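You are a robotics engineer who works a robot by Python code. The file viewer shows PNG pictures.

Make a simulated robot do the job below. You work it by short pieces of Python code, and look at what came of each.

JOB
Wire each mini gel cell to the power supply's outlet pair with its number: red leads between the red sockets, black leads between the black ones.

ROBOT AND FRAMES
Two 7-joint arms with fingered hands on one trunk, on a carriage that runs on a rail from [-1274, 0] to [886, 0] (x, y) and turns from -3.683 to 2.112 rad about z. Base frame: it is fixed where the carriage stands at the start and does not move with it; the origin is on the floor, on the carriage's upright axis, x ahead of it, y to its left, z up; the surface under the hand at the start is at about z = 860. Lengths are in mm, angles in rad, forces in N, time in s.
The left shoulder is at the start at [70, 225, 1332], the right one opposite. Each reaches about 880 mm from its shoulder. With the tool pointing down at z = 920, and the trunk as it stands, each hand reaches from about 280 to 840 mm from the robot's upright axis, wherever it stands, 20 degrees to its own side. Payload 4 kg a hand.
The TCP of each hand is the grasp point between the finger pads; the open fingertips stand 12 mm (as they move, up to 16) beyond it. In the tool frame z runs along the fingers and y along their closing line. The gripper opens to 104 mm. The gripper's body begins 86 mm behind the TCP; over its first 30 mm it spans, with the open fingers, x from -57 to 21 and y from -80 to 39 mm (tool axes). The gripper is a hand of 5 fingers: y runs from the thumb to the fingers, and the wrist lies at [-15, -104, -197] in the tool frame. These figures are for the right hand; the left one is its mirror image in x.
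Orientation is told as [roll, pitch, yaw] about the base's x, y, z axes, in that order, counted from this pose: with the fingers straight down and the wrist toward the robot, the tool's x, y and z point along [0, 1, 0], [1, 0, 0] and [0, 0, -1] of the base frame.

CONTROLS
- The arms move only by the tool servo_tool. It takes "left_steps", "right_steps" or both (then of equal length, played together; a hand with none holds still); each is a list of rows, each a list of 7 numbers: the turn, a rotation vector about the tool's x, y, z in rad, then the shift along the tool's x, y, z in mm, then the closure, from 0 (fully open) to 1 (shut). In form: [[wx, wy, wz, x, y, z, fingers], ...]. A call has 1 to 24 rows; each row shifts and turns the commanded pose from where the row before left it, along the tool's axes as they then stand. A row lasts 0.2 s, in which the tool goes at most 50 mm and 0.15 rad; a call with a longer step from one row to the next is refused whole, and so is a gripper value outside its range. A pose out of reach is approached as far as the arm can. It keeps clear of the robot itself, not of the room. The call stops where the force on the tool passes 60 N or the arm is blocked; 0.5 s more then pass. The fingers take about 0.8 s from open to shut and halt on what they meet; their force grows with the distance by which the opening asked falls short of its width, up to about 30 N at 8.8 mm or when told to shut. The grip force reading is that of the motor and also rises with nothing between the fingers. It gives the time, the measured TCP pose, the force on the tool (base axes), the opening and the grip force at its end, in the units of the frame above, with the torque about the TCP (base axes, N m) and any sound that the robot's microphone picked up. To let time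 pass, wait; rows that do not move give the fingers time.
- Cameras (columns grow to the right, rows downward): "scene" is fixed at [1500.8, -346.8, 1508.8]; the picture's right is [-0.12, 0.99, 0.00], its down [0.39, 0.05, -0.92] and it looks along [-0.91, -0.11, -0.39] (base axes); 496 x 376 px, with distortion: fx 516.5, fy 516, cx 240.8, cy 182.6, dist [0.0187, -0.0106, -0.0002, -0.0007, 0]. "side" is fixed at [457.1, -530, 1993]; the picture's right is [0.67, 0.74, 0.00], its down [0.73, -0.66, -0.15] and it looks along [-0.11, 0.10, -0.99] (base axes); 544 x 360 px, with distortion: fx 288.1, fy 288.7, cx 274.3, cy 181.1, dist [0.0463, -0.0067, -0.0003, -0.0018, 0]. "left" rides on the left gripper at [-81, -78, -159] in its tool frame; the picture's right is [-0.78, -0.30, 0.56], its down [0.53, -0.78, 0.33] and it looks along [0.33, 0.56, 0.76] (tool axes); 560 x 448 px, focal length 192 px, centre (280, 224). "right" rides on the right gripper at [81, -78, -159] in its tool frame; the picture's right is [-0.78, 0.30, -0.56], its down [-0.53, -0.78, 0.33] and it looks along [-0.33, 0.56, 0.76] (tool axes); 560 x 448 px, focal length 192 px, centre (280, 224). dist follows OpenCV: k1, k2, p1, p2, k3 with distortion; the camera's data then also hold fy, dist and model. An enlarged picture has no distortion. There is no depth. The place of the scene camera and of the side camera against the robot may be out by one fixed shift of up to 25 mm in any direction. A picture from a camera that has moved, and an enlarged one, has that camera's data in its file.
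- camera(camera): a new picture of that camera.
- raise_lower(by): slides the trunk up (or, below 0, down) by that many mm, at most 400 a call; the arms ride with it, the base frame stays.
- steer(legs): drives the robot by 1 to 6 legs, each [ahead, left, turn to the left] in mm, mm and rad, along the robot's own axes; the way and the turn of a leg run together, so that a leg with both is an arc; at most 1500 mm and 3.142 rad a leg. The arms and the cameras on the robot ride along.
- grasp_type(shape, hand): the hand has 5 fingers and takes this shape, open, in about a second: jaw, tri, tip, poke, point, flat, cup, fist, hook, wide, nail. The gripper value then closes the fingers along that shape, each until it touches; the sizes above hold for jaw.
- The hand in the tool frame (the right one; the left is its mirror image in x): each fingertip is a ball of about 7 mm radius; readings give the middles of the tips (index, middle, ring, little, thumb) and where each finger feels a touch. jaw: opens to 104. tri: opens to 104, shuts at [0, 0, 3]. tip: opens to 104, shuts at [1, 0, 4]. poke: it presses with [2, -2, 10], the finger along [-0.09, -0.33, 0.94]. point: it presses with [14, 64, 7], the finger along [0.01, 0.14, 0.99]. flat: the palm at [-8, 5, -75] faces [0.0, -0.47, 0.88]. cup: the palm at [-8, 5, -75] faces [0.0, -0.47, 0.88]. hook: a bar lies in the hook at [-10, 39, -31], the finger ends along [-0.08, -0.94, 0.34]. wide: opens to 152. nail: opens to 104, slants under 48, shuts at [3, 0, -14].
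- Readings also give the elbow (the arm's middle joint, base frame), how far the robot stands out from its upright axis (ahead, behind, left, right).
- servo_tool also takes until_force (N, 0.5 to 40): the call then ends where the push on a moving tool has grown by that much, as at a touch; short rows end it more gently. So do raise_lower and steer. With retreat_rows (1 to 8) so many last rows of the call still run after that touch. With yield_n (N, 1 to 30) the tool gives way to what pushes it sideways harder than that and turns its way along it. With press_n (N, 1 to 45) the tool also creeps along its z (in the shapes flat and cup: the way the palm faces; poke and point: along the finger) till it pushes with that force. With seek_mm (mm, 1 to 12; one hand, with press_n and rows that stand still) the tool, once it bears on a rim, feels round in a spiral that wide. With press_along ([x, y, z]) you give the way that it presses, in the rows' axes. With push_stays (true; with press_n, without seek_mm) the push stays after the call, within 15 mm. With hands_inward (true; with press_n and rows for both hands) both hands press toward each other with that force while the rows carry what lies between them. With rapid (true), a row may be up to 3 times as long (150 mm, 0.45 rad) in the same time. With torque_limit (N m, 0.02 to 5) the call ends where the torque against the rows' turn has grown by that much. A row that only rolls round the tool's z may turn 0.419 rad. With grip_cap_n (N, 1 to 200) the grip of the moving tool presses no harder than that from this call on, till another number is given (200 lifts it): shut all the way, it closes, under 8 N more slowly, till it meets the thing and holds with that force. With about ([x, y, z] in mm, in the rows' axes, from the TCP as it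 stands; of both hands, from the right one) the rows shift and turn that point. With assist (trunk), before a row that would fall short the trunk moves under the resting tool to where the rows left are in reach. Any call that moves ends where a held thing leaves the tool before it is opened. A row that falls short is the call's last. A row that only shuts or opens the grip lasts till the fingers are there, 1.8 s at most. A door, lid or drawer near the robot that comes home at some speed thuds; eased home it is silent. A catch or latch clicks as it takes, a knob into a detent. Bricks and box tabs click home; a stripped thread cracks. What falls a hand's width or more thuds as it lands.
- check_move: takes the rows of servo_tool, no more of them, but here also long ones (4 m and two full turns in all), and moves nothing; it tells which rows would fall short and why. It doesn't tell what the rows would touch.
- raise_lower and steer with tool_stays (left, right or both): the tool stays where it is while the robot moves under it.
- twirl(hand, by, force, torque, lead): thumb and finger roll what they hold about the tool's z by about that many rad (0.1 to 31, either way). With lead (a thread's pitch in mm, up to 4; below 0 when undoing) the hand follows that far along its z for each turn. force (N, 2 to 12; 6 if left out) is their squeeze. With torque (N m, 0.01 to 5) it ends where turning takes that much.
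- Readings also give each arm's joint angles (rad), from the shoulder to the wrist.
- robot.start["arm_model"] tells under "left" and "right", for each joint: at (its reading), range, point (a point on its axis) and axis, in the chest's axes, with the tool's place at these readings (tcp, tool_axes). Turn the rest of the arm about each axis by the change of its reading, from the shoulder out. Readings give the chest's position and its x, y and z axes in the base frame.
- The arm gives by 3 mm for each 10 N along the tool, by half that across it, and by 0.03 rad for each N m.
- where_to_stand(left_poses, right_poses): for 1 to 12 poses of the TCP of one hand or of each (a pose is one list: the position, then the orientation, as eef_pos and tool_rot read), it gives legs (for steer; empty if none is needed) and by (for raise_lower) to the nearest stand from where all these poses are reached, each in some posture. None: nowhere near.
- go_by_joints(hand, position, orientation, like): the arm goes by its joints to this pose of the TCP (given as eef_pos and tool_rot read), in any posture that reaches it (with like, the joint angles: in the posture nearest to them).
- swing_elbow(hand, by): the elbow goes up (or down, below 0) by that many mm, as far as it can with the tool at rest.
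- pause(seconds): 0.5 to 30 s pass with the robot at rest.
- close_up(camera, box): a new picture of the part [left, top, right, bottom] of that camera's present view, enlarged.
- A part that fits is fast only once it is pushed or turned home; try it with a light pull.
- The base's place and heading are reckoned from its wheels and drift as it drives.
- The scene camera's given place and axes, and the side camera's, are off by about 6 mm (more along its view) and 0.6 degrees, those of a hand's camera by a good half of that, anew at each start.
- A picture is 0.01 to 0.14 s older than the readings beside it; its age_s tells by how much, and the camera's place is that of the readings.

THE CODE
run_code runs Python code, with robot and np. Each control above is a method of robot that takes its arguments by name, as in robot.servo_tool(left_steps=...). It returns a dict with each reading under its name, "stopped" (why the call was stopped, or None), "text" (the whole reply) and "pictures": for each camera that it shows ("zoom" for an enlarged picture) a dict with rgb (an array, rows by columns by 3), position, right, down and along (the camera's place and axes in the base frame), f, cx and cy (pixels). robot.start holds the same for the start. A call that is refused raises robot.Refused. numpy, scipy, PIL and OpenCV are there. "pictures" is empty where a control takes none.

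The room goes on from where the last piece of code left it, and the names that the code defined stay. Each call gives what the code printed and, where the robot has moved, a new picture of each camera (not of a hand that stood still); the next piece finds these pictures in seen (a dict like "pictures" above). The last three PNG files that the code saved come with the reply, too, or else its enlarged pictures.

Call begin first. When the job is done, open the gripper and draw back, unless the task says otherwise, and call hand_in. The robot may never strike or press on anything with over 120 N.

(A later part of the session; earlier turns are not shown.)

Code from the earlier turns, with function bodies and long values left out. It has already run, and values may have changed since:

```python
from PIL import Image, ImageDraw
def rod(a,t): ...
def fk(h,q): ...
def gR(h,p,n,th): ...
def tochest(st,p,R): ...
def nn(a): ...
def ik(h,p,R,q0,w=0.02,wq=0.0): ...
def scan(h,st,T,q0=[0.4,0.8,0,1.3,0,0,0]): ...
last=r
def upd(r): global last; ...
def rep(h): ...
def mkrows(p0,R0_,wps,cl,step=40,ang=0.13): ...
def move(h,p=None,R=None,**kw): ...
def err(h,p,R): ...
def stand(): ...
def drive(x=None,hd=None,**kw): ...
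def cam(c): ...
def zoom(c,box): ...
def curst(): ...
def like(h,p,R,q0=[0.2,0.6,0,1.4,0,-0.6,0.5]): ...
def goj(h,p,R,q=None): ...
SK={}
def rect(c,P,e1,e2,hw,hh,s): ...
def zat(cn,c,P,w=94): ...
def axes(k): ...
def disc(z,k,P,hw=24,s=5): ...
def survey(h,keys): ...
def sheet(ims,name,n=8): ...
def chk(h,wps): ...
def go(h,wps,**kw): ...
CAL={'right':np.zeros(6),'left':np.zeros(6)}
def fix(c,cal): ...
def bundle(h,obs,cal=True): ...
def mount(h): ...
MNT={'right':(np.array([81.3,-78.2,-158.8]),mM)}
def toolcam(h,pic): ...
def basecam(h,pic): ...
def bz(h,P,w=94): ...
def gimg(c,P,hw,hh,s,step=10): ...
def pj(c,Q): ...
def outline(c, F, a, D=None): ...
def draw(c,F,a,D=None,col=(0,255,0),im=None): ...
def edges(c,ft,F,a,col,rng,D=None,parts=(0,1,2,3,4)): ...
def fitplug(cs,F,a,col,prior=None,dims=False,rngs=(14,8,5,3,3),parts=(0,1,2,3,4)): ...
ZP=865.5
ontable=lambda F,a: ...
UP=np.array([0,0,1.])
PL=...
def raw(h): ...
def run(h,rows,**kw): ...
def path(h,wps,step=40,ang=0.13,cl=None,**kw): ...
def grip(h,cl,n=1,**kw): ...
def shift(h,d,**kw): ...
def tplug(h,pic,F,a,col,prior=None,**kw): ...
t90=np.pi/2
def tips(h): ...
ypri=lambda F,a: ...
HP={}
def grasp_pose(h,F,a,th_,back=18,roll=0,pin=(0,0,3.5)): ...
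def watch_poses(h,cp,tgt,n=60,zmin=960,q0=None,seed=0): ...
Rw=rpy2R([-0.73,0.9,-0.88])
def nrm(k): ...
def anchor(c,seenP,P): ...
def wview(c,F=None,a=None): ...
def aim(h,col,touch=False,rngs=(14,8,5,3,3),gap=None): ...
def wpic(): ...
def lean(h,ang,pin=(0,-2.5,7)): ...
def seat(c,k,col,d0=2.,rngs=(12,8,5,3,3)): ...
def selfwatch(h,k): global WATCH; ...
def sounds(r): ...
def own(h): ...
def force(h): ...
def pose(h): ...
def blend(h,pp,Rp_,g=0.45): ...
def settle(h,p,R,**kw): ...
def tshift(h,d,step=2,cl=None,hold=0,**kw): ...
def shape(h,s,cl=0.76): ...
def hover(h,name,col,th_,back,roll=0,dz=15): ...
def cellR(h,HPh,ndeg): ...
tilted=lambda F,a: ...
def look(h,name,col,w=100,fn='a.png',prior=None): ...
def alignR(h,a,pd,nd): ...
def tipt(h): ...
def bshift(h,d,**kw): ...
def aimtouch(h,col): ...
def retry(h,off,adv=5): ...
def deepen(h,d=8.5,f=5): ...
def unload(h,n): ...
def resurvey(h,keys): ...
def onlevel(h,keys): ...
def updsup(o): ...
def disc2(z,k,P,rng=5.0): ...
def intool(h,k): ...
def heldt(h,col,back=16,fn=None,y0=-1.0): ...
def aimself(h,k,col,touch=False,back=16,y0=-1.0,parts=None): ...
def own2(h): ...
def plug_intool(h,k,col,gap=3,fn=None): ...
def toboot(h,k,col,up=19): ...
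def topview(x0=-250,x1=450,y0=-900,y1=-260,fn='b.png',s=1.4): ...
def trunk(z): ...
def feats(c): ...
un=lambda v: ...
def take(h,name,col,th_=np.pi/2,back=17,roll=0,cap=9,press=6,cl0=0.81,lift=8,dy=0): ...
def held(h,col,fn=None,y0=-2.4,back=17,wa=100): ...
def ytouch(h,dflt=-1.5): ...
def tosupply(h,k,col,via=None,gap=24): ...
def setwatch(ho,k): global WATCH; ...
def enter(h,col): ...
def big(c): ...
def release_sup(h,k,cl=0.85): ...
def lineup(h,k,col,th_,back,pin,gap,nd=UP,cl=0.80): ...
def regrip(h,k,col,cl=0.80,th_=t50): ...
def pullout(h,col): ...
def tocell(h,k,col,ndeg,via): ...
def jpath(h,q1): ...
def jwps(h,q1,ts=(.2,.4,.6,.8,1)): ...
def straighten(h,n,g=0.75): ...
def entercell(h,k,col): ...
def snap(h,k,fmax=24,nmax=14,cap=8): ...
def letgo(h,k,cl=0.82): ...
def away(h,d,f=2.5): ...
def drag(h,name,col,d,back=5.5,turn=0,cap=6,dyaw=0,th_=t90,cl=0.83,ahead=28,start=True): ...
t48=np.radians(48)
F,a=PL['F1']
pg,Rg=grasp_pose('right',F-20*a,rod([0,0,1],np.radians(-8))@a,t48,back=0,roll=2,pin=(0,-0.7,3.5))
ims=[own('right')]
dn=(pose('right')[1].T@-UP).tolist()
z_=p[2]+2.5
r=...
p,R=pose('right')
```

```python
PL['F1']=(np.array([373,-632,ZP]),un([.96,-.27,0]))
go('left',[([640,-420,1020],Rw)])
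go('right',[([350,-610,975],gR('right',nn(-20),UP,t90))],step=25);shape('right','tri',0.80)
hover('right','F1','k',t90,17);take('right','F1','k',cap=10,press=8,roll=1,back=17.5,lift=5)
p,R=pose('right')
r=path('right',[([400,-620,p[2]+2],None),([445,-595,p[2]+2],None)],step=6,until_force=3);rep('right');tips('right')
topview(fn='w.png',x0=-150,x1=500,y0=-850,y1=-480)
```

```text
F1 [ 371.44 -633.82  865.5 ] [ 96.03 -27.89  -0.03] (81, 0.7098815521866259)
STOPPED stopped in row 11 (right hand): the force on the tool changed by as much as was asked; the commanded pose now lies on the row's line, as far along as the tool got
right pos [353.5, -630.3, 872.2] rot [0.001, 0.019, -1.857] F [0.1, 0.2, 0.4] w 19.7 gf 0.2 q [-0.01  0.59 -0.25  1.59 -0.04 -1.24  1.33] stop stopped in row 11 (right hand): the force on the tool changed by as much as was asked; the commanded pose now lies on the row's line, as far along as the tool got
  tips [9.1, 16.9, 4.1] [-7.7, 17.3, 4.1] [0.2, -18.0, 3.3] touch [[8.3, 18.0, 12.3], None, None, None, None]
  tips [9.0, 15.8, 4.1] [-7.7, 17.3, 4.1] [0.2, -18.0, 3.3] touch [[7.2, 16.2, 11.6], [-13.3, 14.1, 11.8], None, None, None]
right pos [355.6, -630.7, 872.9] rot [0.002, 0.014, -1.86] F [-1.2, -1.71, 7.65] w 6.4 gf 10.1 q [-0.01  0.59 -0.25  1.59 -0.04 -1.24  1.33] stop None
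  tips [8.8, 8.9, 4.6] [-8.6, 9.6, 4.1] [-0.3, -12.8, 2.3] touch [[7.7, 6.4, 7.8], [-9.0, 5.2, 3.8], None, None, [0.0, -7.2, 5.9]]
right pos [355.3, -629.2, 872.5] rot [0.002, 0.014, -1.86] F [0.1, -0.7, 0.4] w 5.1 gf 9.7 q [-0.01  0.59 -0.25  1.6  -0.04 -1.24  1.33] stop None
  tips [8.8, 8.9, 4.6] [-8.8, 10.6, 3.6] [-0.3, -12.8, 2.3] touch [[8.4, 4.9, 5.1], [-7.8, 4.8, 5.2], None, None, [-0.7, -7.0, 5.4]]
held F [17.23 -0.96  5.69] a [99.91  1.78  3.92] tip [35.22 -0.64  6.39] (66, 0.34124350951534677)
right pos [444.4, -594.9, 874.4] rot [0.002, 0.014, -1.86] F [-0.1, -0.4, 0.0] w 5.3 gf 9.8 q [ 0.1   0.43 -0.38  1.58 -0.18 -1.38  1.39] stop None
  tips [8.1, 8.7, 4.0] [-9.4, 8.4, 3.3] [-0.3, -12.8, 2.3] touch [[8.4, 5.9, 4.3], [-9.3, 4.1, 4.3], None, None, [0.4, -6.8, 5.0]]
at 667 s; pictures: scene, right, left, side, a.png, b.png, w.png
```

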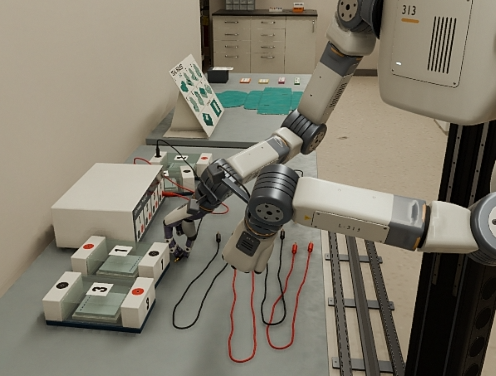

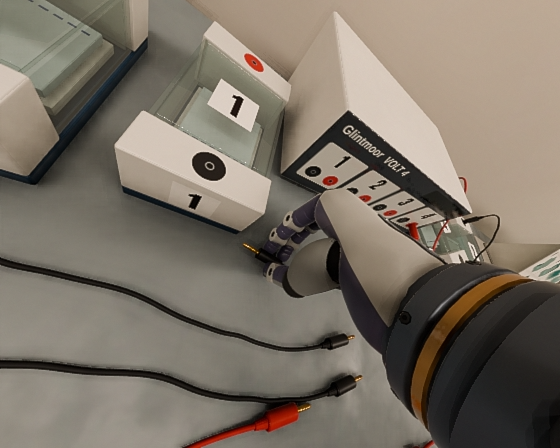

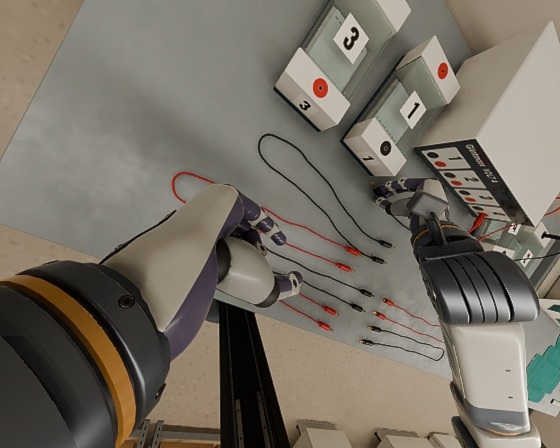

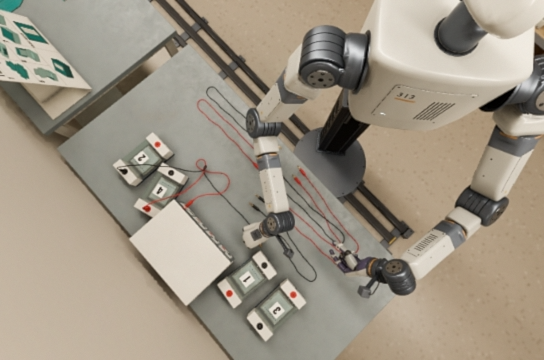

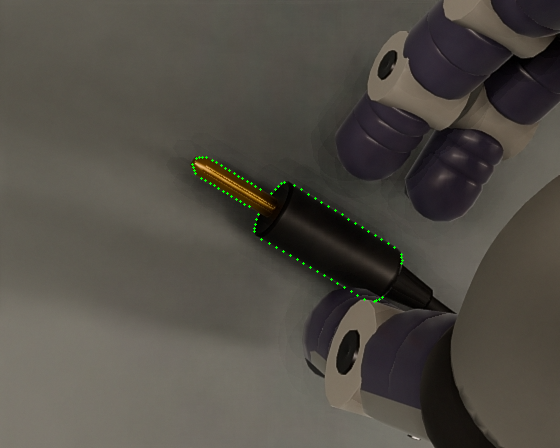

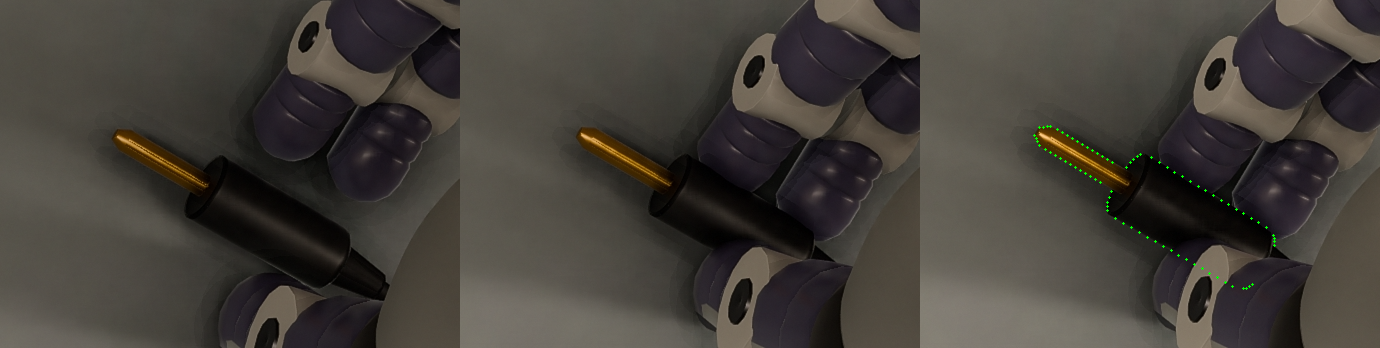

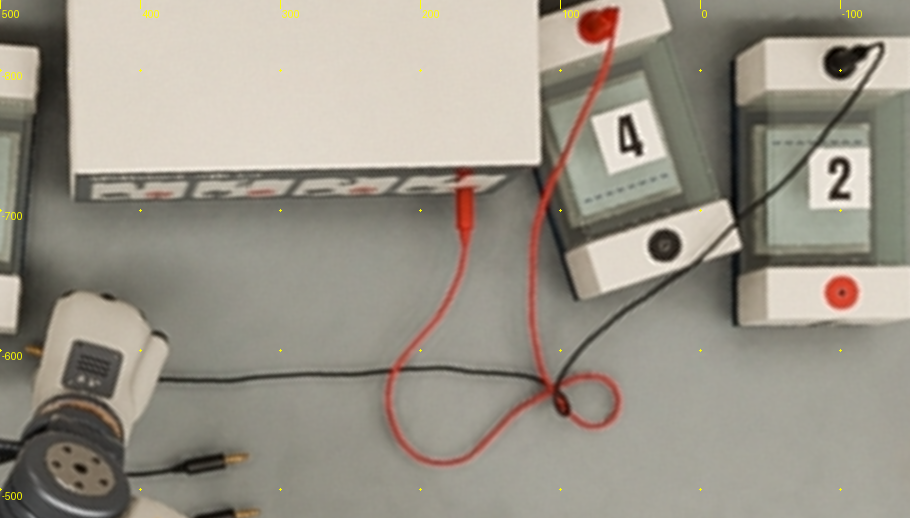

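```python
def enter(h,col):
    k=WATCH['k'];n=nrm(k);ims=[];lat=lambda o:o-n*(o@n)
    def step(d,**kw):
        r=bshift(h,d,**kw)
        if r['stopped']: raise RuntimeError(r['stopped'])
    off,im=aim(h,col)
    step(-lat(off)*.7+n*(5-off@n),step=4,hold=1)
    off,im=aim(h,col)
    if np.linalg.norm(lat(off))>5: Image.fromarray(im).save('a.png');raise RuntimeError('aim')
    if np.linalg.norm(lat(off))>0.8:
        step(-lat(off)*.75,hold=1);off,im=aim(h,col)
    ims.append(im);g=off@n
    r=bshift(h,-n*(g+10),step=1,until_force=2.8);rep(h);p,R=raw(h);dep=-(p+R@tipt(h)-SK[k])@n;print('tip depth by reading',round(dep,1))
    ims.append(big(wpic()))
    if dep<3.5: off,im=aimtouch(h,col);ims.append(im)
    sheet(ims,'a.png',len(ims));return dep,off
go('right',[([410,-590,885],None),([365,-605,895],gR('right',nn(-60),UP,t90))],step=10,ang=0.08)
Image.fromarray(tosupply('right','s2k','k',gap=26)).save('b.png')
go('left',[([535,-455,965],Rw)]);setwatch('left','s2k')
dep,off=enter('right','k')
```

```text
right pos [344.7, -644.1, 905.1] rot [0.023, 0.0, -3.126] F [-0.4, 0.6, -0.2] w 4.9 gf 10.5 q [ 0.35  0.25  0.02  1.23 -0.36 -1.9   2.03] stop None
  tips [8.5, 9.7, 3.4] [-7.9, 8.2, 3.7] [0.8, -12.2, 2.6] touch [[8.6, 4.0, 5.1], [-9.0, 4.9, 5.9], None, None, [0.1, -7.6, 5.2]]
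held F [16.93 -0.91  6.92] a [99.87  0.49  5.12] tip [34.91 -0.82  7.84] (60, 0.18058039842003237)
disc off [6.76 0.   6.59] 9.77 90
tip-socket [ 2.03 25.57 -0.68] kin [ 0.3  26.25 -1.19] a [  5.33 -99.76   4.37] (33, 0.44452290725988525)
tip-socket [-2.01  5.09 -1.83] kin [-1.75  5.56 -0.47] a [ -1.17 -99.97  -1.97] (27, 0.4250267744760877)
tip-socket [-0.32  4.8   0.26] kin [-0.39  5.23  0.87] a [   0.77 -100.     -0.57] (26, 0.5262728590683359)
right pos [343.9, -678.2, 908.0] rot [0.023, 0.0, -3.126] F [-0.7, 1.0, 0.1] w 5.4 gf 9.5 q [ 0.45  0.27  0.02  1.08 -0.35 -1.84  2.01] stop stopped in row 15 (right hand): the force on the tool changed by as much as was asked; the commanded pose now lies on the row's line, as far along as the tool got
tip depth by reading 7.9
at 680 s; pictures: scene, right, left, side, b.png, w.png, a.png
```

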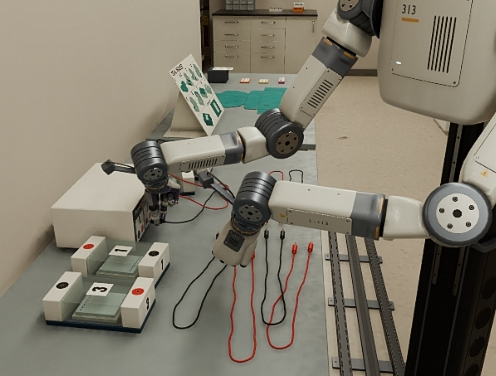

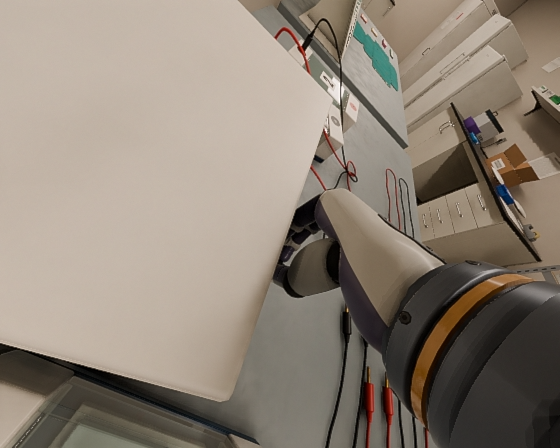

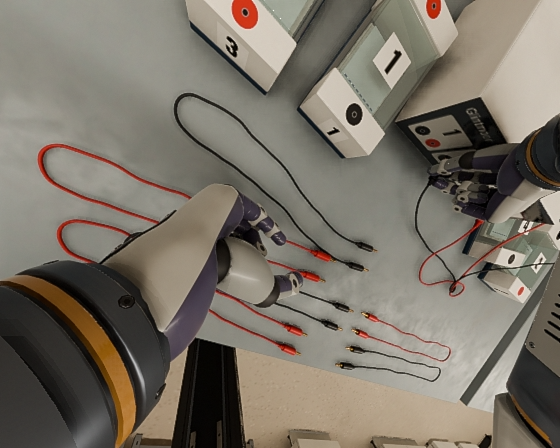

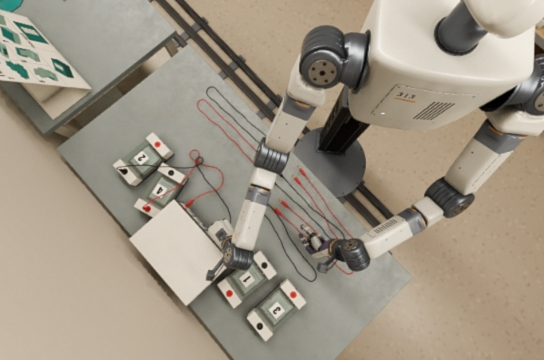

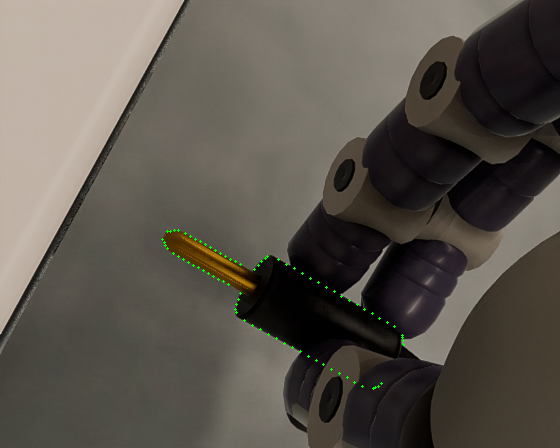

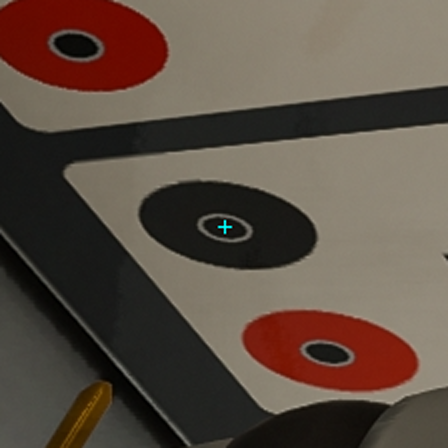

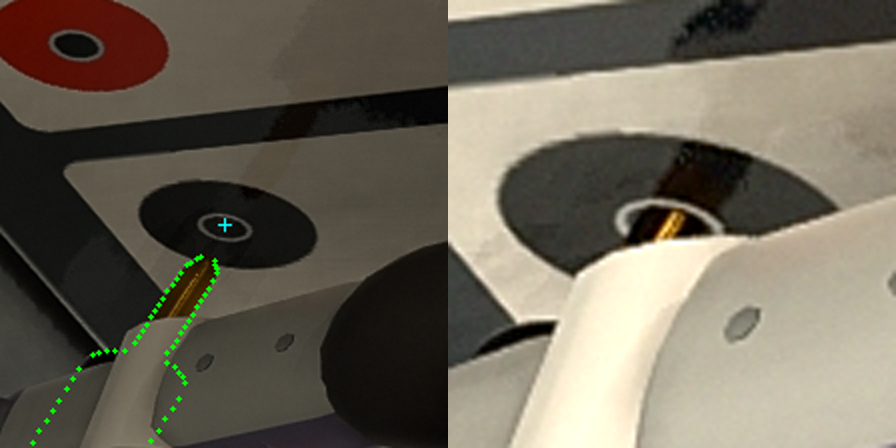

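```python
def home_sup(h,k,col,cl=0.83,th_=t48):
    shape(h,'tip',cl);lineup(h,k,col,th_,36,(1.0,-1.0,2.7),7,cl=cl)
    ok=snap(h,k)
    if ok:
        letgo(h,k,cl=0.85);away(h,[0,8,22]);away(h,[0,15,25]);rep(h)
    return ok
deepen('right',6,4.5);release_sup('right','s2k');ok=home_sup('right','s2k','k')
o=onlevel('right',['s1k','s1r','s2r','s3k','s3r','s4k'])
Image.fromarray(wview(wpic())).save('w.png')
```

```text
right pos [343.5, -681.8, 908.1] rot [0.019, -0.003, -3.128] F [-0.86, 2.37, -0.62] w 5.4 gf 9.8 q [ 0.47  0.27  0.02  1.05 -0.36 -1.83  2.01] stop None
  tips [9.4, 10.6, 3.9] [-9.4, 10.0, 3.8] [-1.6, -11.1, 4.3] touch [[8.7, 5.4, 5.4], [-8.8, 4.7, 4.7], None, None, [-1.6, -6.3, 5.1]]
right pos [343.5, -681.8, 908.2] rot [0.022, -0.003, -3.129] F [-0.23, 0.28, -0.13] w 14.9 gf 0.1 q [ 0.47  0.27  0.02  1.06 -0.36 -1.83  2.01] stop None
socket in tool [25.66  0.5  42.63] kin [24.45 -0.99 43.77] r 9.97 84
plug in tool F [19.61  0.63 37.2 ] a(base) [   0.76 -100.     -0.04] (50, 0.7384559116879408) gap 8.1
socket in tool [34.52 -1.96 31.71] kin [33.82 -3.   33.26] r 9.96 84
plug in tool F [28.66 -1.82 26.5 ] a(base) [   0.44 -100.     -0.  ] (50, 0.8996907269838562) gap 7.8
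rest [ 0.95 -0.55 -0.33]
socket in tool [33.21 -1.73 32.4 ] kin [32.8  -2.91 33.16] r 10.07 84
plug in tool F [27.18 -1.61 26.99] a(base) [   0.47 -100.     -0.02] (50, 0.7300605372651523) gap 8.1
rest [-0.53 -0.32  0.15]
right pos [342.3, -659.2, 901.2] rot [0.735, 0.0, 3.138] F [0.3, 0.1, -0.1] w 19.1 gf 0.0 q [ 0.09  0.21 -0.09  1.41 -0.72 -1.52  2.62] stop None
right pos [343.5, -659.8, 902.7] rot [0.734, -0.001, 3.136] F [0.4, 0.37, 0.3] w 0.2 gf 7.8 q [ 0.09  0.21 -0.09  1.41 -0.72 -1.52  2.62] stop None
  tips [2.1, 2.3, 4.6] [-9.4, -4.2, -53.7] [-1.4, -5.2, 2.6] touch None
  F [0.73 4.03 2.45] ht 42.6 None []
  F [1.83 9.32 1.51] ht 42.1 ([1.4, 2.7, 8.3], None) []
  F [ 1.55 10.82  2.11] ht 41.3 ([2.8, 3.2, 8.0], None) []
  F [ 1.26 14.28  3.23] ht 41.1 ([1.9, 3.2, 9.2], None) []
  F [ 1.36 14.41  4.38] ht 40.6 ([2.8, 3.0, 7.8], None) []
  F [ 1.39 16.64  4.71] ht 40.2 ([3.2, 3.6, 8.8], None) []
  F [ 2.16 20.63  4.97] ht 40.0 ([3.1, 2.9, 9.0], None) []
  F [ 1.26 24.23  4.95] ht 39.8 ([2.7, 3.2, 9.6], None) []
  tips [1.8, 2.2, 3.5] [-9.0, -2.4, -59.1] [-2.5, -4.1, 3.4] touch [[2.7, 3.2, 9.6], None, None, None, None]
NO SNAP
['s1k:9.2', 's1r:9.2', 's2r:9.3', 's3k:9.2', 's3r:9.1', 's4k:9.1']
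s1k [-0.18 -6.84  0.  ]
s1r [-0.09 -6.92  0.  ]
s2r [-0.88 -7.12  0.  ]
s3k [-0.67 -7.01  0.  ]
s3r [-0.51 -7.11  0.  ]
s4k [-0.15 -7.1   0.  ]
at 707 s; pictures: scene, right, left, side, b.png, a.png, w.png
```

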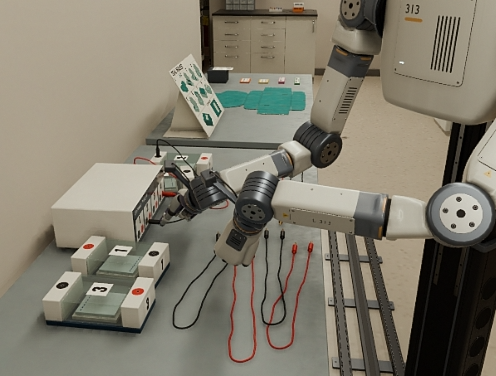

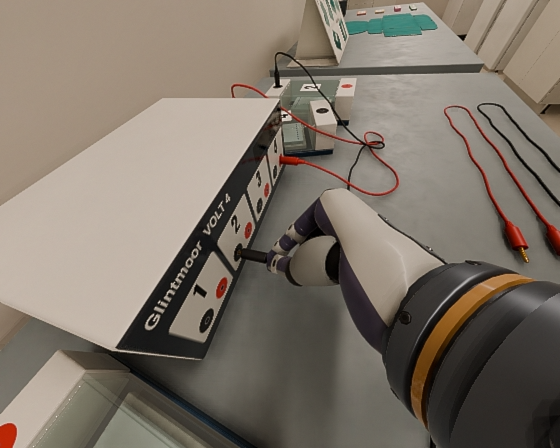

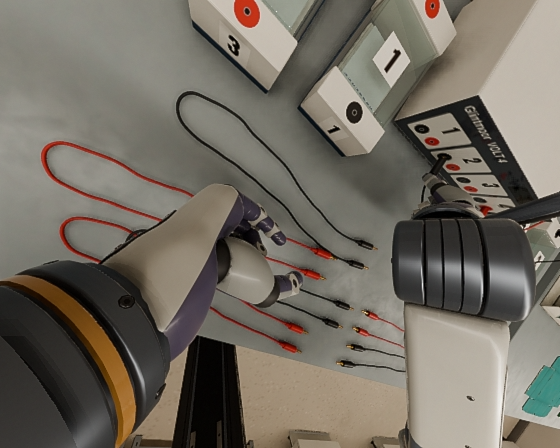

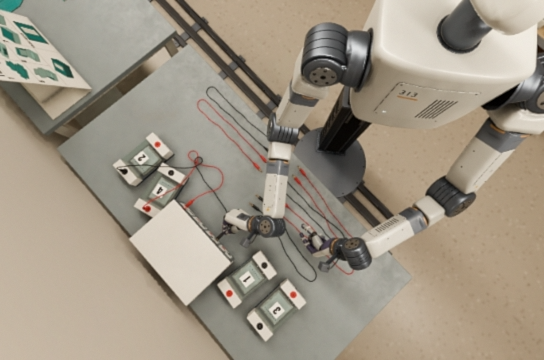

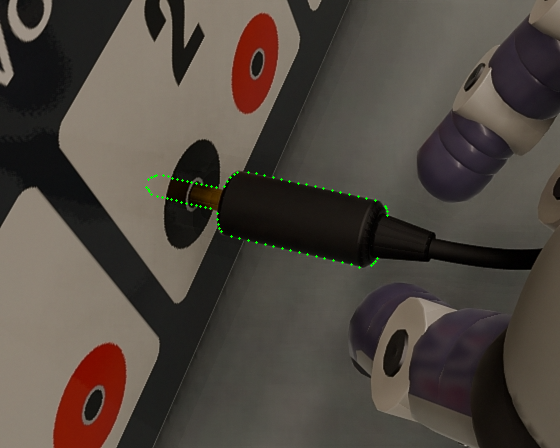

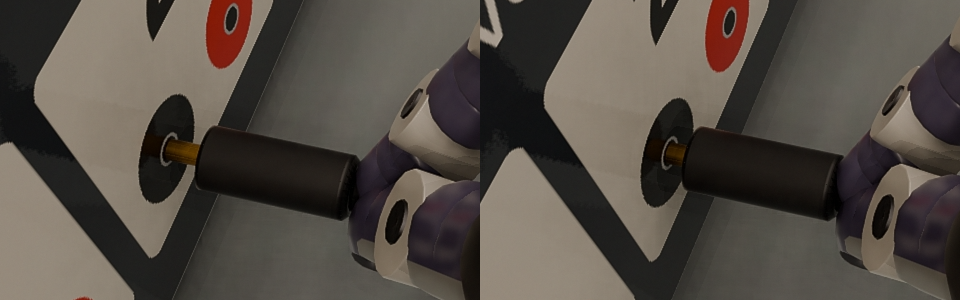

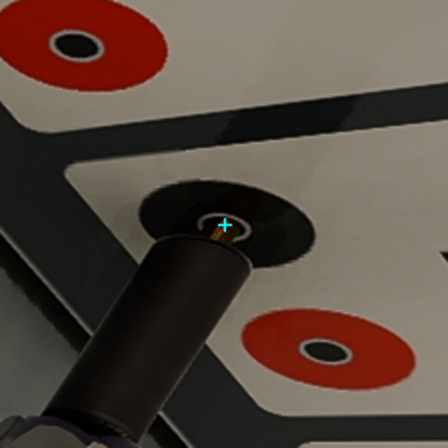

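```python
def press(h,k,fmax=23,nmax=16):
    n=nrm(k);ok=False
    for i in range(nmax):
        F=force(h);f=F@n;lat=F-n*f;st=3.0 if f<6 else 1.6 if f<16 else 0.8
        c=lat*0.33 if f>3 and np.linalg.norm(lat)>1.2 else lat*0
        if np.linalg.norm(c)>1.2: c*=1.2/np.linalg.norm(c)
        if f>12 and np.linalg.norm(lat)>2.8: st=-1.0 if f>19 else 0
        r=bshift(h,-n*st+c,step=1.4,hold=2);s=sounds(r);t=last.get(h+'_touch');p,R=raw(h);ht=(p+R@[0,0,3.5]-SK[k])@n
        print('  F',force(h),'ht',round(ht,1),t and (t[0],t[4]),s)
        if s: ok=True;break
        if r['stopped'] or (force(h)@n>fmax and st>0) or ht<29:break
    return ok
def snap(h,k,cap=8):
    grip(h,1.0,5,grip_cap_n=cap);rep(h);tips(h);ims=[own2(h)];ok=press(h,k)
    tips(h);ims.append(own2(h));sheet([i[130:430,40:520] for i in ims],'a.png',2);print('SNAP' if ok else 'NO SNAP');return ok
def basecam(h,pic):
    p,R=pose(h) if np.linalg.norm(pose(h)[0]-raw(h)[0])<3 else raw(h);mp_,mM_=MNT[h];M=R@mM_;d=dict(pic)
    d['position']=(p+R@mp_+pic['position'])/2
    for i,k in enumerate(('right','down','along')): d[k]=(M[:,i]+pic[k])/2
    return fix(d,CAL[h])
ok=press('right','s2k');tips('right');Image.fromarray(own2('right')).save('a.png')
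```

```text
F [ 1.26 20.34  3.23] ht 40.8 ([2.9, 2.7, 9.0], None) []
  F [ 0.56 18.99  1.96] ht 40.6 ([3.1, 2.5, 8.5], None) []
  F [ 0.52 19.35  0.85] ht 39.1 ([2.9, 3.8, 9.0], None) []
  F [ 0.71 14.1   2.22] ht 36.1 ([3.9, 2.8, 8.5], None) ['heard: snap']
  tips [2.2, 2.3, 4.4] [-9.0, -2.4, -59.1] [-2.5, -4.1, 3.4] touch [[3.9, 2.8, 8.5], None, None, None, None]
at 710 s; pictures: scene, right, side, a.png
```

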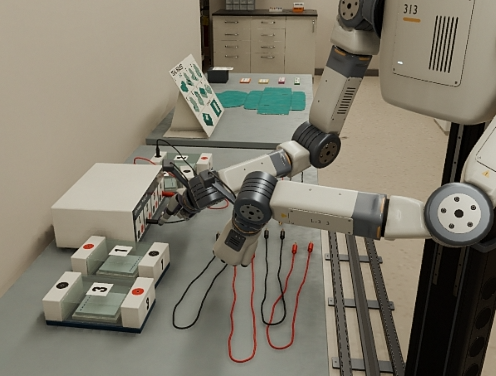

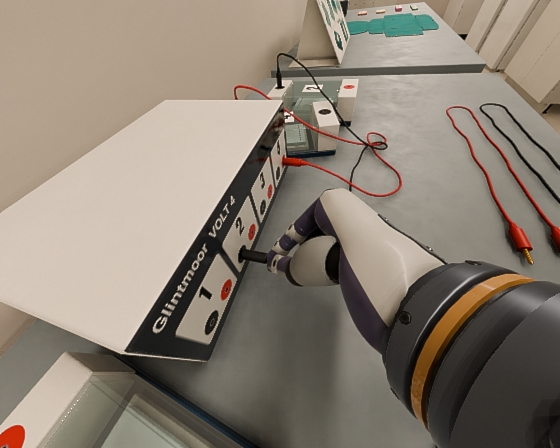

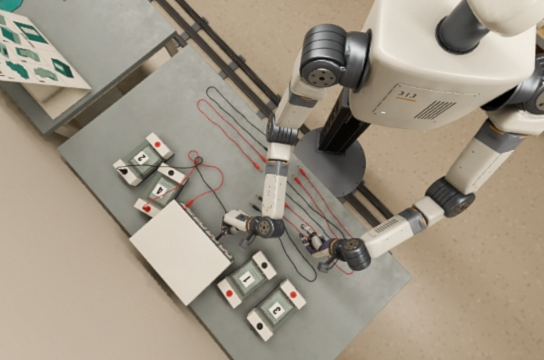

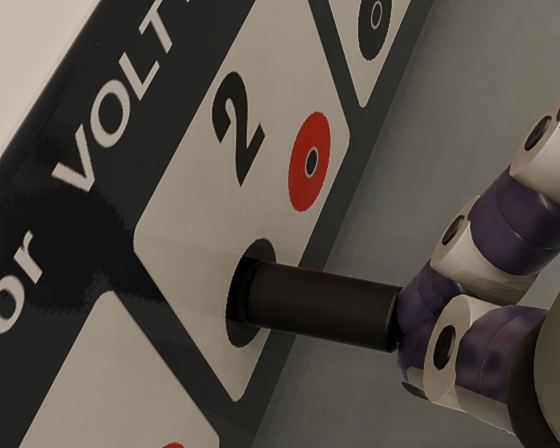

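```python
letgo('right','s2k',cl=0.85);away('right',[0,8,22]);away('right',[-30,25,25]);rep('right')
o=onlevel('right',['s1k','s1r','s2r','s3k','s3r','s4k']);updsup(o)
go('right',[([290,-560,985],gR('right',nn(-40),UP,np.radians(80))),([230,-450,975],gR('right',nn(0),UP,t90))],step=30);shape('right','tri',0.80);rep('right');print(last['right_elbow'])
gimg(bz('right',[260,-360,865],300),[260,-360,ZP],100,90,4).save('a.png')
```

```text
right pos [343.8, -667.5, 907.6] rot [0.729, -0.001, 3.135] F [0.32, -0.08, 0.21] w 15.7 gf 0.0 q [ 0.11  0.22 -0.1   1.4  -0.7  -1.53  2.62] stop None
  tips [1.0, 15.2, 4.0] [-9.3, -3.6, -48.9] [-0.2, -15.3, 3.2] touch None
right pos [314.1, -638.2, 950.5] rot [0.729, -0.001, -3.138] F [0.7, -0.3, 0.5] w 15.7 gf 0.0 q [-0.02  0.26 -0.06  1.68 -0.67 -1.63  2.52] stop None
['s1k:9.5', 's1r:9.5', 's2r:9.5', 's3k:9.5', 's3r:9.4', 's4k:9.4']
s1k [-0.49 -1.01  0.  ]
s1r [-0.59 -1.07  0.  ]
s2r [-1.53 -1.22  0.  ]
s3k [-1.67 -1.1   0.  ]
s3r [-1.79 -1.19  0.  ]
s4k [-1.85 -1.15  0.  ]
{'s1k': [414.1, -704.5, 901.0], 's1r': [384.2, -705.0, 900.7], 's2k': [344.3, -706.5, 898.9], 's2r': [314.1, -706.8, 899.0], 's3k': [274.0, -707.5, 899.0], 's3r': [244.0, -707.8, 899.1], 's4k': [203.7, -708.4, 899.2], 's4r': [173.5, -708.9, 899.1]}
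right pos [232.1, -448.2, 974.0] rot [0.005, -0.005, -1.574] F [0.08, 0.14, 0.03] w 20.7 gf 0.1 q [-1.06  0.89  0.18  2.35 -0.1  -1.07  1.5 ] stop None
[-54.6, -226.1, 1293.9]
at 724 s; pictures: scene, right, side, a.png
```

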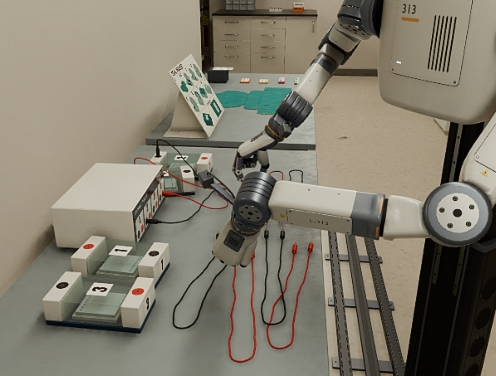

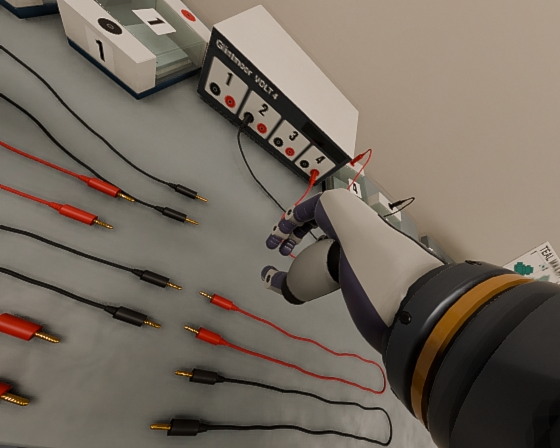

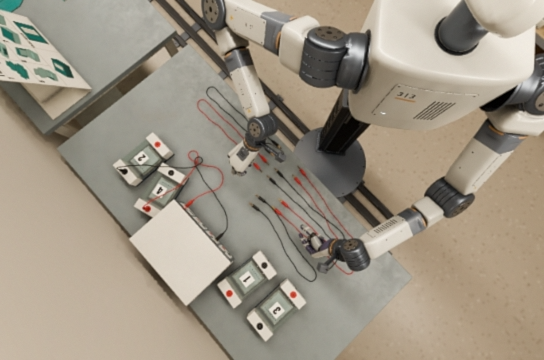

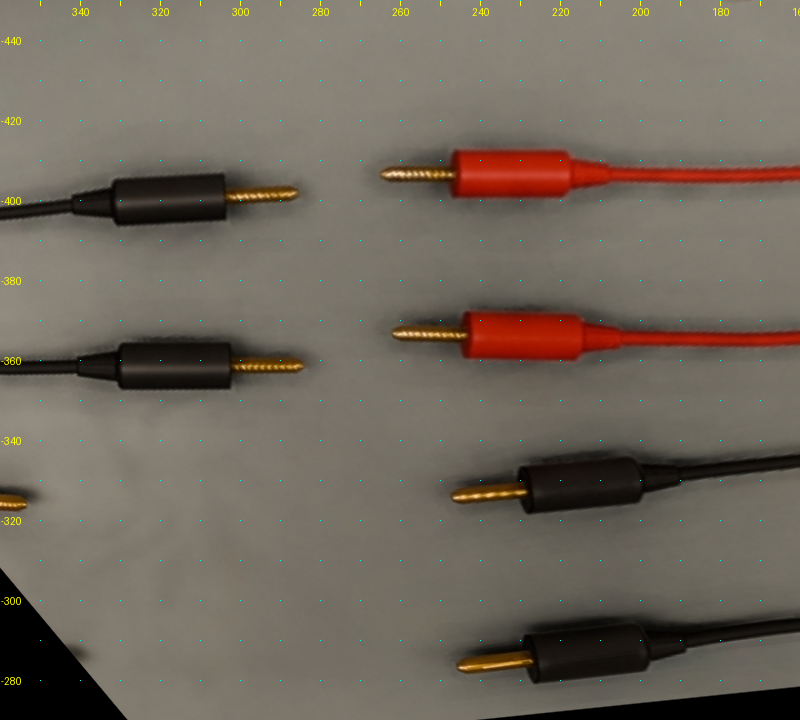

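```python
PL['G1']=(np.array([247,-407,ZP]),un([1,0,0]));PL['G2']=(np.array([243.5,-366.5,ZP]),un([1,-.03,0]));PL['H1']=(np.array([229,-327.5,ZP]),un([1,.09,0]));PL['H2']=(np.array([227.5,-285.5,ZP]),un([1,.1,0]))
hover('right','G1','r',t90,17);take('right','G1','r',cap=10,press=7,roll=0.7,back=17.5,lift=8)
V=lambda h,x,y,z,d:([x,y,z],gR(h,nn(d),UP,t90))
Image.fromarray(tosupply('right','s3r','r',via=[V('right',265,-460,912,-25),V('right',310,-570,915,-48),V('right',290,-610,915,-70)],gap=26)).save('b.png')
setwatch('left','s3r');dep,off=enter('right','r')
```

```text
G1 [ 246.74 -408.52  865.5 ] [100.     0.3   -0.14] (74, 0.29454404162371606)
STOPPED stopped in row 11 (right hand): the force on the tool changed by as much as was asked; the commanded pose now lies on the row's line, as far along as the tool got
right pos [229.7, -409.8, 872.9] rot [0.004, 0.012, -1.565] F [0.5, 0.1, 0.0] w 18.8 gf 0.1 q [-0.91  0.71 -0.09  2.09 -0.35 -0.91  1.53] stop stopped in row 11 (right hand): the force on the tool changed by as much as was asked; the commanded pose now lies on the row's line, as far along as the tool got
  tips [8.5, 16.1, 4.8] [-9.0, 16.9, 4.1] [0.3, -18.2, 2.9] touch [[7.9, 18.5, 11.9], None, None, None, None]
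  tips [9.4, 15.5, 4.3] [-9.0, 16.9, 4.1] [0.3, -18.2, 2.9] touch [[6.7, 18.1, 12.2], [-12.8, 14.9, 11.9], None, None, [3.5, -20.8, 12.0]]
right pos [230.3, -409.5, 872.2] rot [0.003, 0.012, -1.563] F [-0.06, 1.75, 7.69] w 5.8 gf 10.3 q [-0.91  0.71 -0.09  2.09 -0.35 -0.9   1.53] stop None
  tips [8.2, 8.9, 3.8] [-7.9, 7.8, 4.1] [0.2, -13.7, 2.6] touch [[6.9, 7.1, 8.9], [-8.8, 3.6, 5.9], None, None, [0.8, -10.7, 6.3]]
right pos [228.7, -409.5, 877.2] rot [0.002, 0.012, -1.565] F [-0.6, 0.5, 0.1] w 5.4 gf 9.5 q [-0.92  0.71 -0.07  2.11 -0.34 -0.92  1.53] stop None
  tips [9.1, 7.4, 4.0] [-7.9, 7.8, 4.1] [-0.5, -12.7, 3.0] touch [[8.2, 4.3, 5.0], [-8.1, 3.5, 5.2], None, None, [-0.3, -8.7, 3.8]]
held F [17.11 -1.55  5.1 ] a [99.91  3.87  1.65] tip [35.1  -0.85  5.4 ] (66, 0.3515111089381173)
right pos [240.4, -647.2, 904.4] rot [0.01, -0.009, -3.126] F [0.0, 0.3, -0.5] w 5.4 gf 10.2 q [ 0.2   0.35  0.18  1.34 -0.32 -1.84  1.88] stop None
  tips [9.0, 9.2, 3.9] [-7.9, 7.8, 4.1] [-0.5, -12.7, 3.0] touch [[10.5, 4.3, 4.7], [-7.4, 2.6, 5.6], None, None, [0.3, -7.5, 4.7]]
held F [16.97 -0.72  6.73] a [99.66  6.81  4.65] tip [34.91  0.51  7.57] (66, 0.2742443791686856)
disc off [7.95 0.   3.98] 9.73 90
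tip-socket [ 0.37 24.09 -0.01] kin [-2.75 25.56 -1.9 ] a [  1.42 -99.95   2.89] (37, 0.2715802141761349)
tip-socket [-2.11  5.46 -2.01] kin [-2.91  6.51 -1.99] a [ -5.38 -99.85  -0.91] (37, 0.23228903126418546)
tip-socket [-1.07  5.87 -0.7 ] kin [-1.31  6.75 -0.67] a [ -5.47 -99.85   0.1 ] (37, 0.2439714803139995)
right pos [243.3, -679.0, 905.5] rot [0.01, -0.009, -3.126] F [0.0, 0.1, 0.1] w 5.1 gf 10.0 q [ 0.29  0.38  0.16  1.2  -0.3  -1.8   1.89] stop stopped in row 16 (right hand): the force on the tool changed by as much as was asked; the commanded pose now lies on the row's line, as far along as the tool got
tip depth by reading 6.1
at 748 s; pictures: scene, right, side, b.png, w.png, a.png
```

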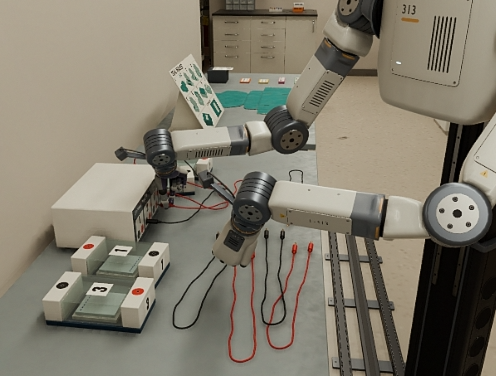

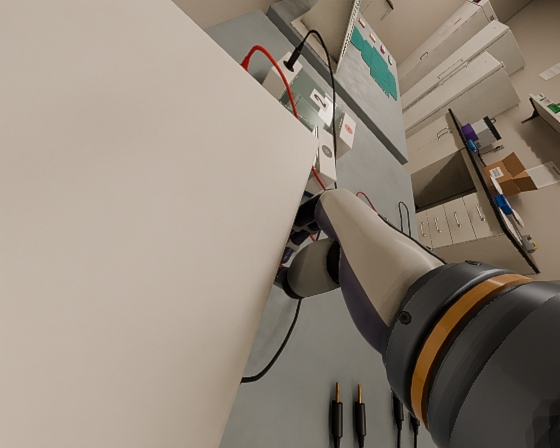

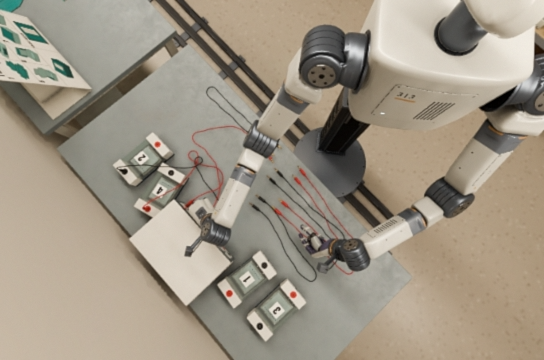

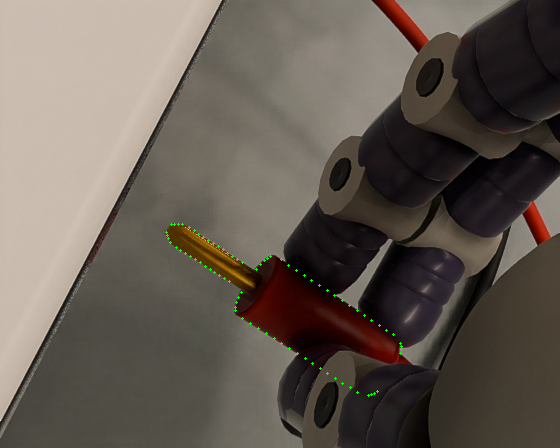

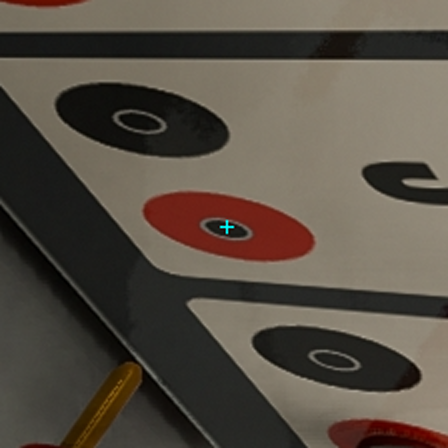

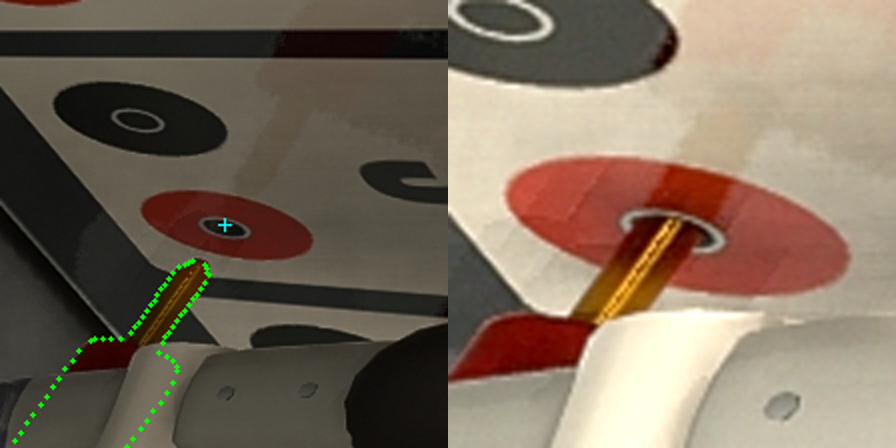

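```python
def equator(h):
    t=last.get(h+'_touch');ft=np.array(last[h+'_fingertips'])
    if not t or t[0] is None or t[4] is None: return 99
    n=np.array([.643*(1 if h=='right' else -1),0,-.766]);d=((np.array(t[0])-ft[0])@n+(np.array(t[4])-ft[4])@n)/2;print('plug above tips by',round(d,1));return d
deepen('right',5,4);release_sup('right','s3r');regrip('right','s3r','r')
if abs(equator('right'))>1.6: raise RuntimeError('off middle')
Image.fromarray(pullout('right','r')).save('a.png');aE=HP['right'][1]
go('right',[([245,-625,935],None)],step=10)
pb=[130,-590,1015];Rb=alignR('right',aE,-UP,nn(10))
q=like('right',pb,Rb,[-0.4,0.6,0.3,1.9,0.0,-1.3,0.4]);jpath('right',q)
```

```text
right pos [243.1, -680.0, 905.5] rot [0.01, -0.009, -3.126] F [-0.33, -0.01, 0.01] w 4.9 gf 9.4 q [ 0.3   0.39  0.16  1.2  -0.3  -1.79  1.88] stop None
  tips [9.1, 7.7, 3.0] [-8.6, 7.1, 3.6] [-0.5, -12.7, 3.0] touch [[9.2, 3.0, 5.2], [-8.8, 3.1, 4.9], None, None, [-1.2, -7.8, 4.8]]
right pos [243.3, -679.9, 905.5] rot [0.01, -0.009, -3.126] F [-0.06, 0.18, 0.08] w 14.8 gf 0.0 q [ 0.3   0.39  0.16  1.2  -0.3  -1.79  1.88] stop None
socket in tool [12.44 -2.18 33.34] kin [12.41 -1.25 32.78] r 9.97 84
plug in tool F [ 4.51 -2.42 26.71] a(base) [ -2.8  -99.96   0.25] (34, 0.27130627733842994) gap 10.3
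socket in tool [21.54  1.5  20.84] kin [21.1   0.73 20.75] r 10.04 83
plug in tool F [13.6   1.34 14.31] a(base) [ -1.31 -99.99   0.58] (50, 0.28231208134718355) gap 10.3
rest [0.71 2.22 0.76]
socket in tool [21.17 -1.06 18.78] kin [20.88 -1.18 19.31] r 10.15 79
plug in tool F [13.29 -1.18 12.46] a(base) [ -0.93 -99.99   1.25] (50, 0.5182813038048031) gap 10.1
rest [ 0.33 -0.24 -1.  ]
right pos [242.7, -679.2, 901.6] rot [0.7, 0.003, 3.135] F [0.0, 0.4, 0.4] w 19.7 gf 0.0 q [-0.03  0.28  0.13  1.48 -0.63 -1.38  2.48] stop None
right pos [242.6, -679.4, 901.7] rot [0.7, 0.003, 3.135] F [-0.26, -0.14, 0.09] w 7.2 gf 7.2 q [-0.03  0.28  0.13  1.48 -0.63 -1.38  2.48] stop None
  tips [0.6, 9.1, 4.6] [-7.4, -3.1, -57.7] [0.3, -12.6, 3.1] touch [[0.7, 4.9, 3.1], None, None, None, [0.3, -6.8, 2.7]]
plug above tips by 0.8
  tips [0.6, 9.1, 4.6] [-7.8, -1.3, -58.7] [0.8, -12.4, 2.8] touch [[0.3, 5.7, 4.8], None, None, None, [0.3, -6.9, 2.5]]
right pos [242.4, -668.8, 900.9] rot [0.7, 0.003, 3.135] F [0.3, 0.3, 0.2] w 7.3 gf 12.0 q [-0.06  0.27  0.13  1.51 -0.64 -1.39  2.48] stop None
right pos [243.5, -650.5, 902.4] rot [0.7, 0.001, 3.135] F [0.2, -0.3, -0.5] w 7.3 gf 11.8 q [-0.1   0.25  0.13  1.57 -0.66 -1.4   2.48] stop None
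  tips [0.6, 9.1, 4.6] [-7.8, -1.3, -58.7] [0.8, -12.4, 2.8] touch [[1.1, 4.7, 3.2], None, None, None, [0.4, -7.2, 2.7]]
held F [13.   -1.79 11.69] a [79.05 -4.41 61.09] mid [ 0.35 -1.09  1.92] tip [27.23 -2.59 22.69] (70, 0.4111058727588027)
ik [-0.37  0.21  0.43  2.06 -0.57 -1.22 -0.01] 0.0 0.46 elbow [ 137. -165. 1099.]
  tcp [ 245. -624.  934.] cam [ 323. -585. 1108.] pin [ 0.01 -1.    0.03] elb [ 175. -218. 1086.]
  tcp [ 235. -617.  937.] cam [ 339. -589. 1099.] pin [ 0.28 -0.93 -0.23] elb [ 168. -207. 1087.]
  tcp [ 216. -608.  946.] cam [ 350. -577. 1085.] pin [ 0.44 -0.74 -0.51] elb [ 160. -197. 1090.]
  tcp [ 191. -599.  961.] cam [ 347. -551. 1068.] pin [ 0.45 -0.48 -0.75] elb [ 152. -186. 1092.]
  tcp [ 161. -593.  984.] cam [ 326. -517. 1054.] pin [ 0.29 -0.21 -0.93] elb [ 145. -175. 1095.]
  tcp [ 130. -590. 1015.] cam [ 288. -482. 1049.] pin [-0. -0. -1.] elb [ 137. -165. 1099.]
at 774 s; pictures: scene, right, side, b.png, a.png
```

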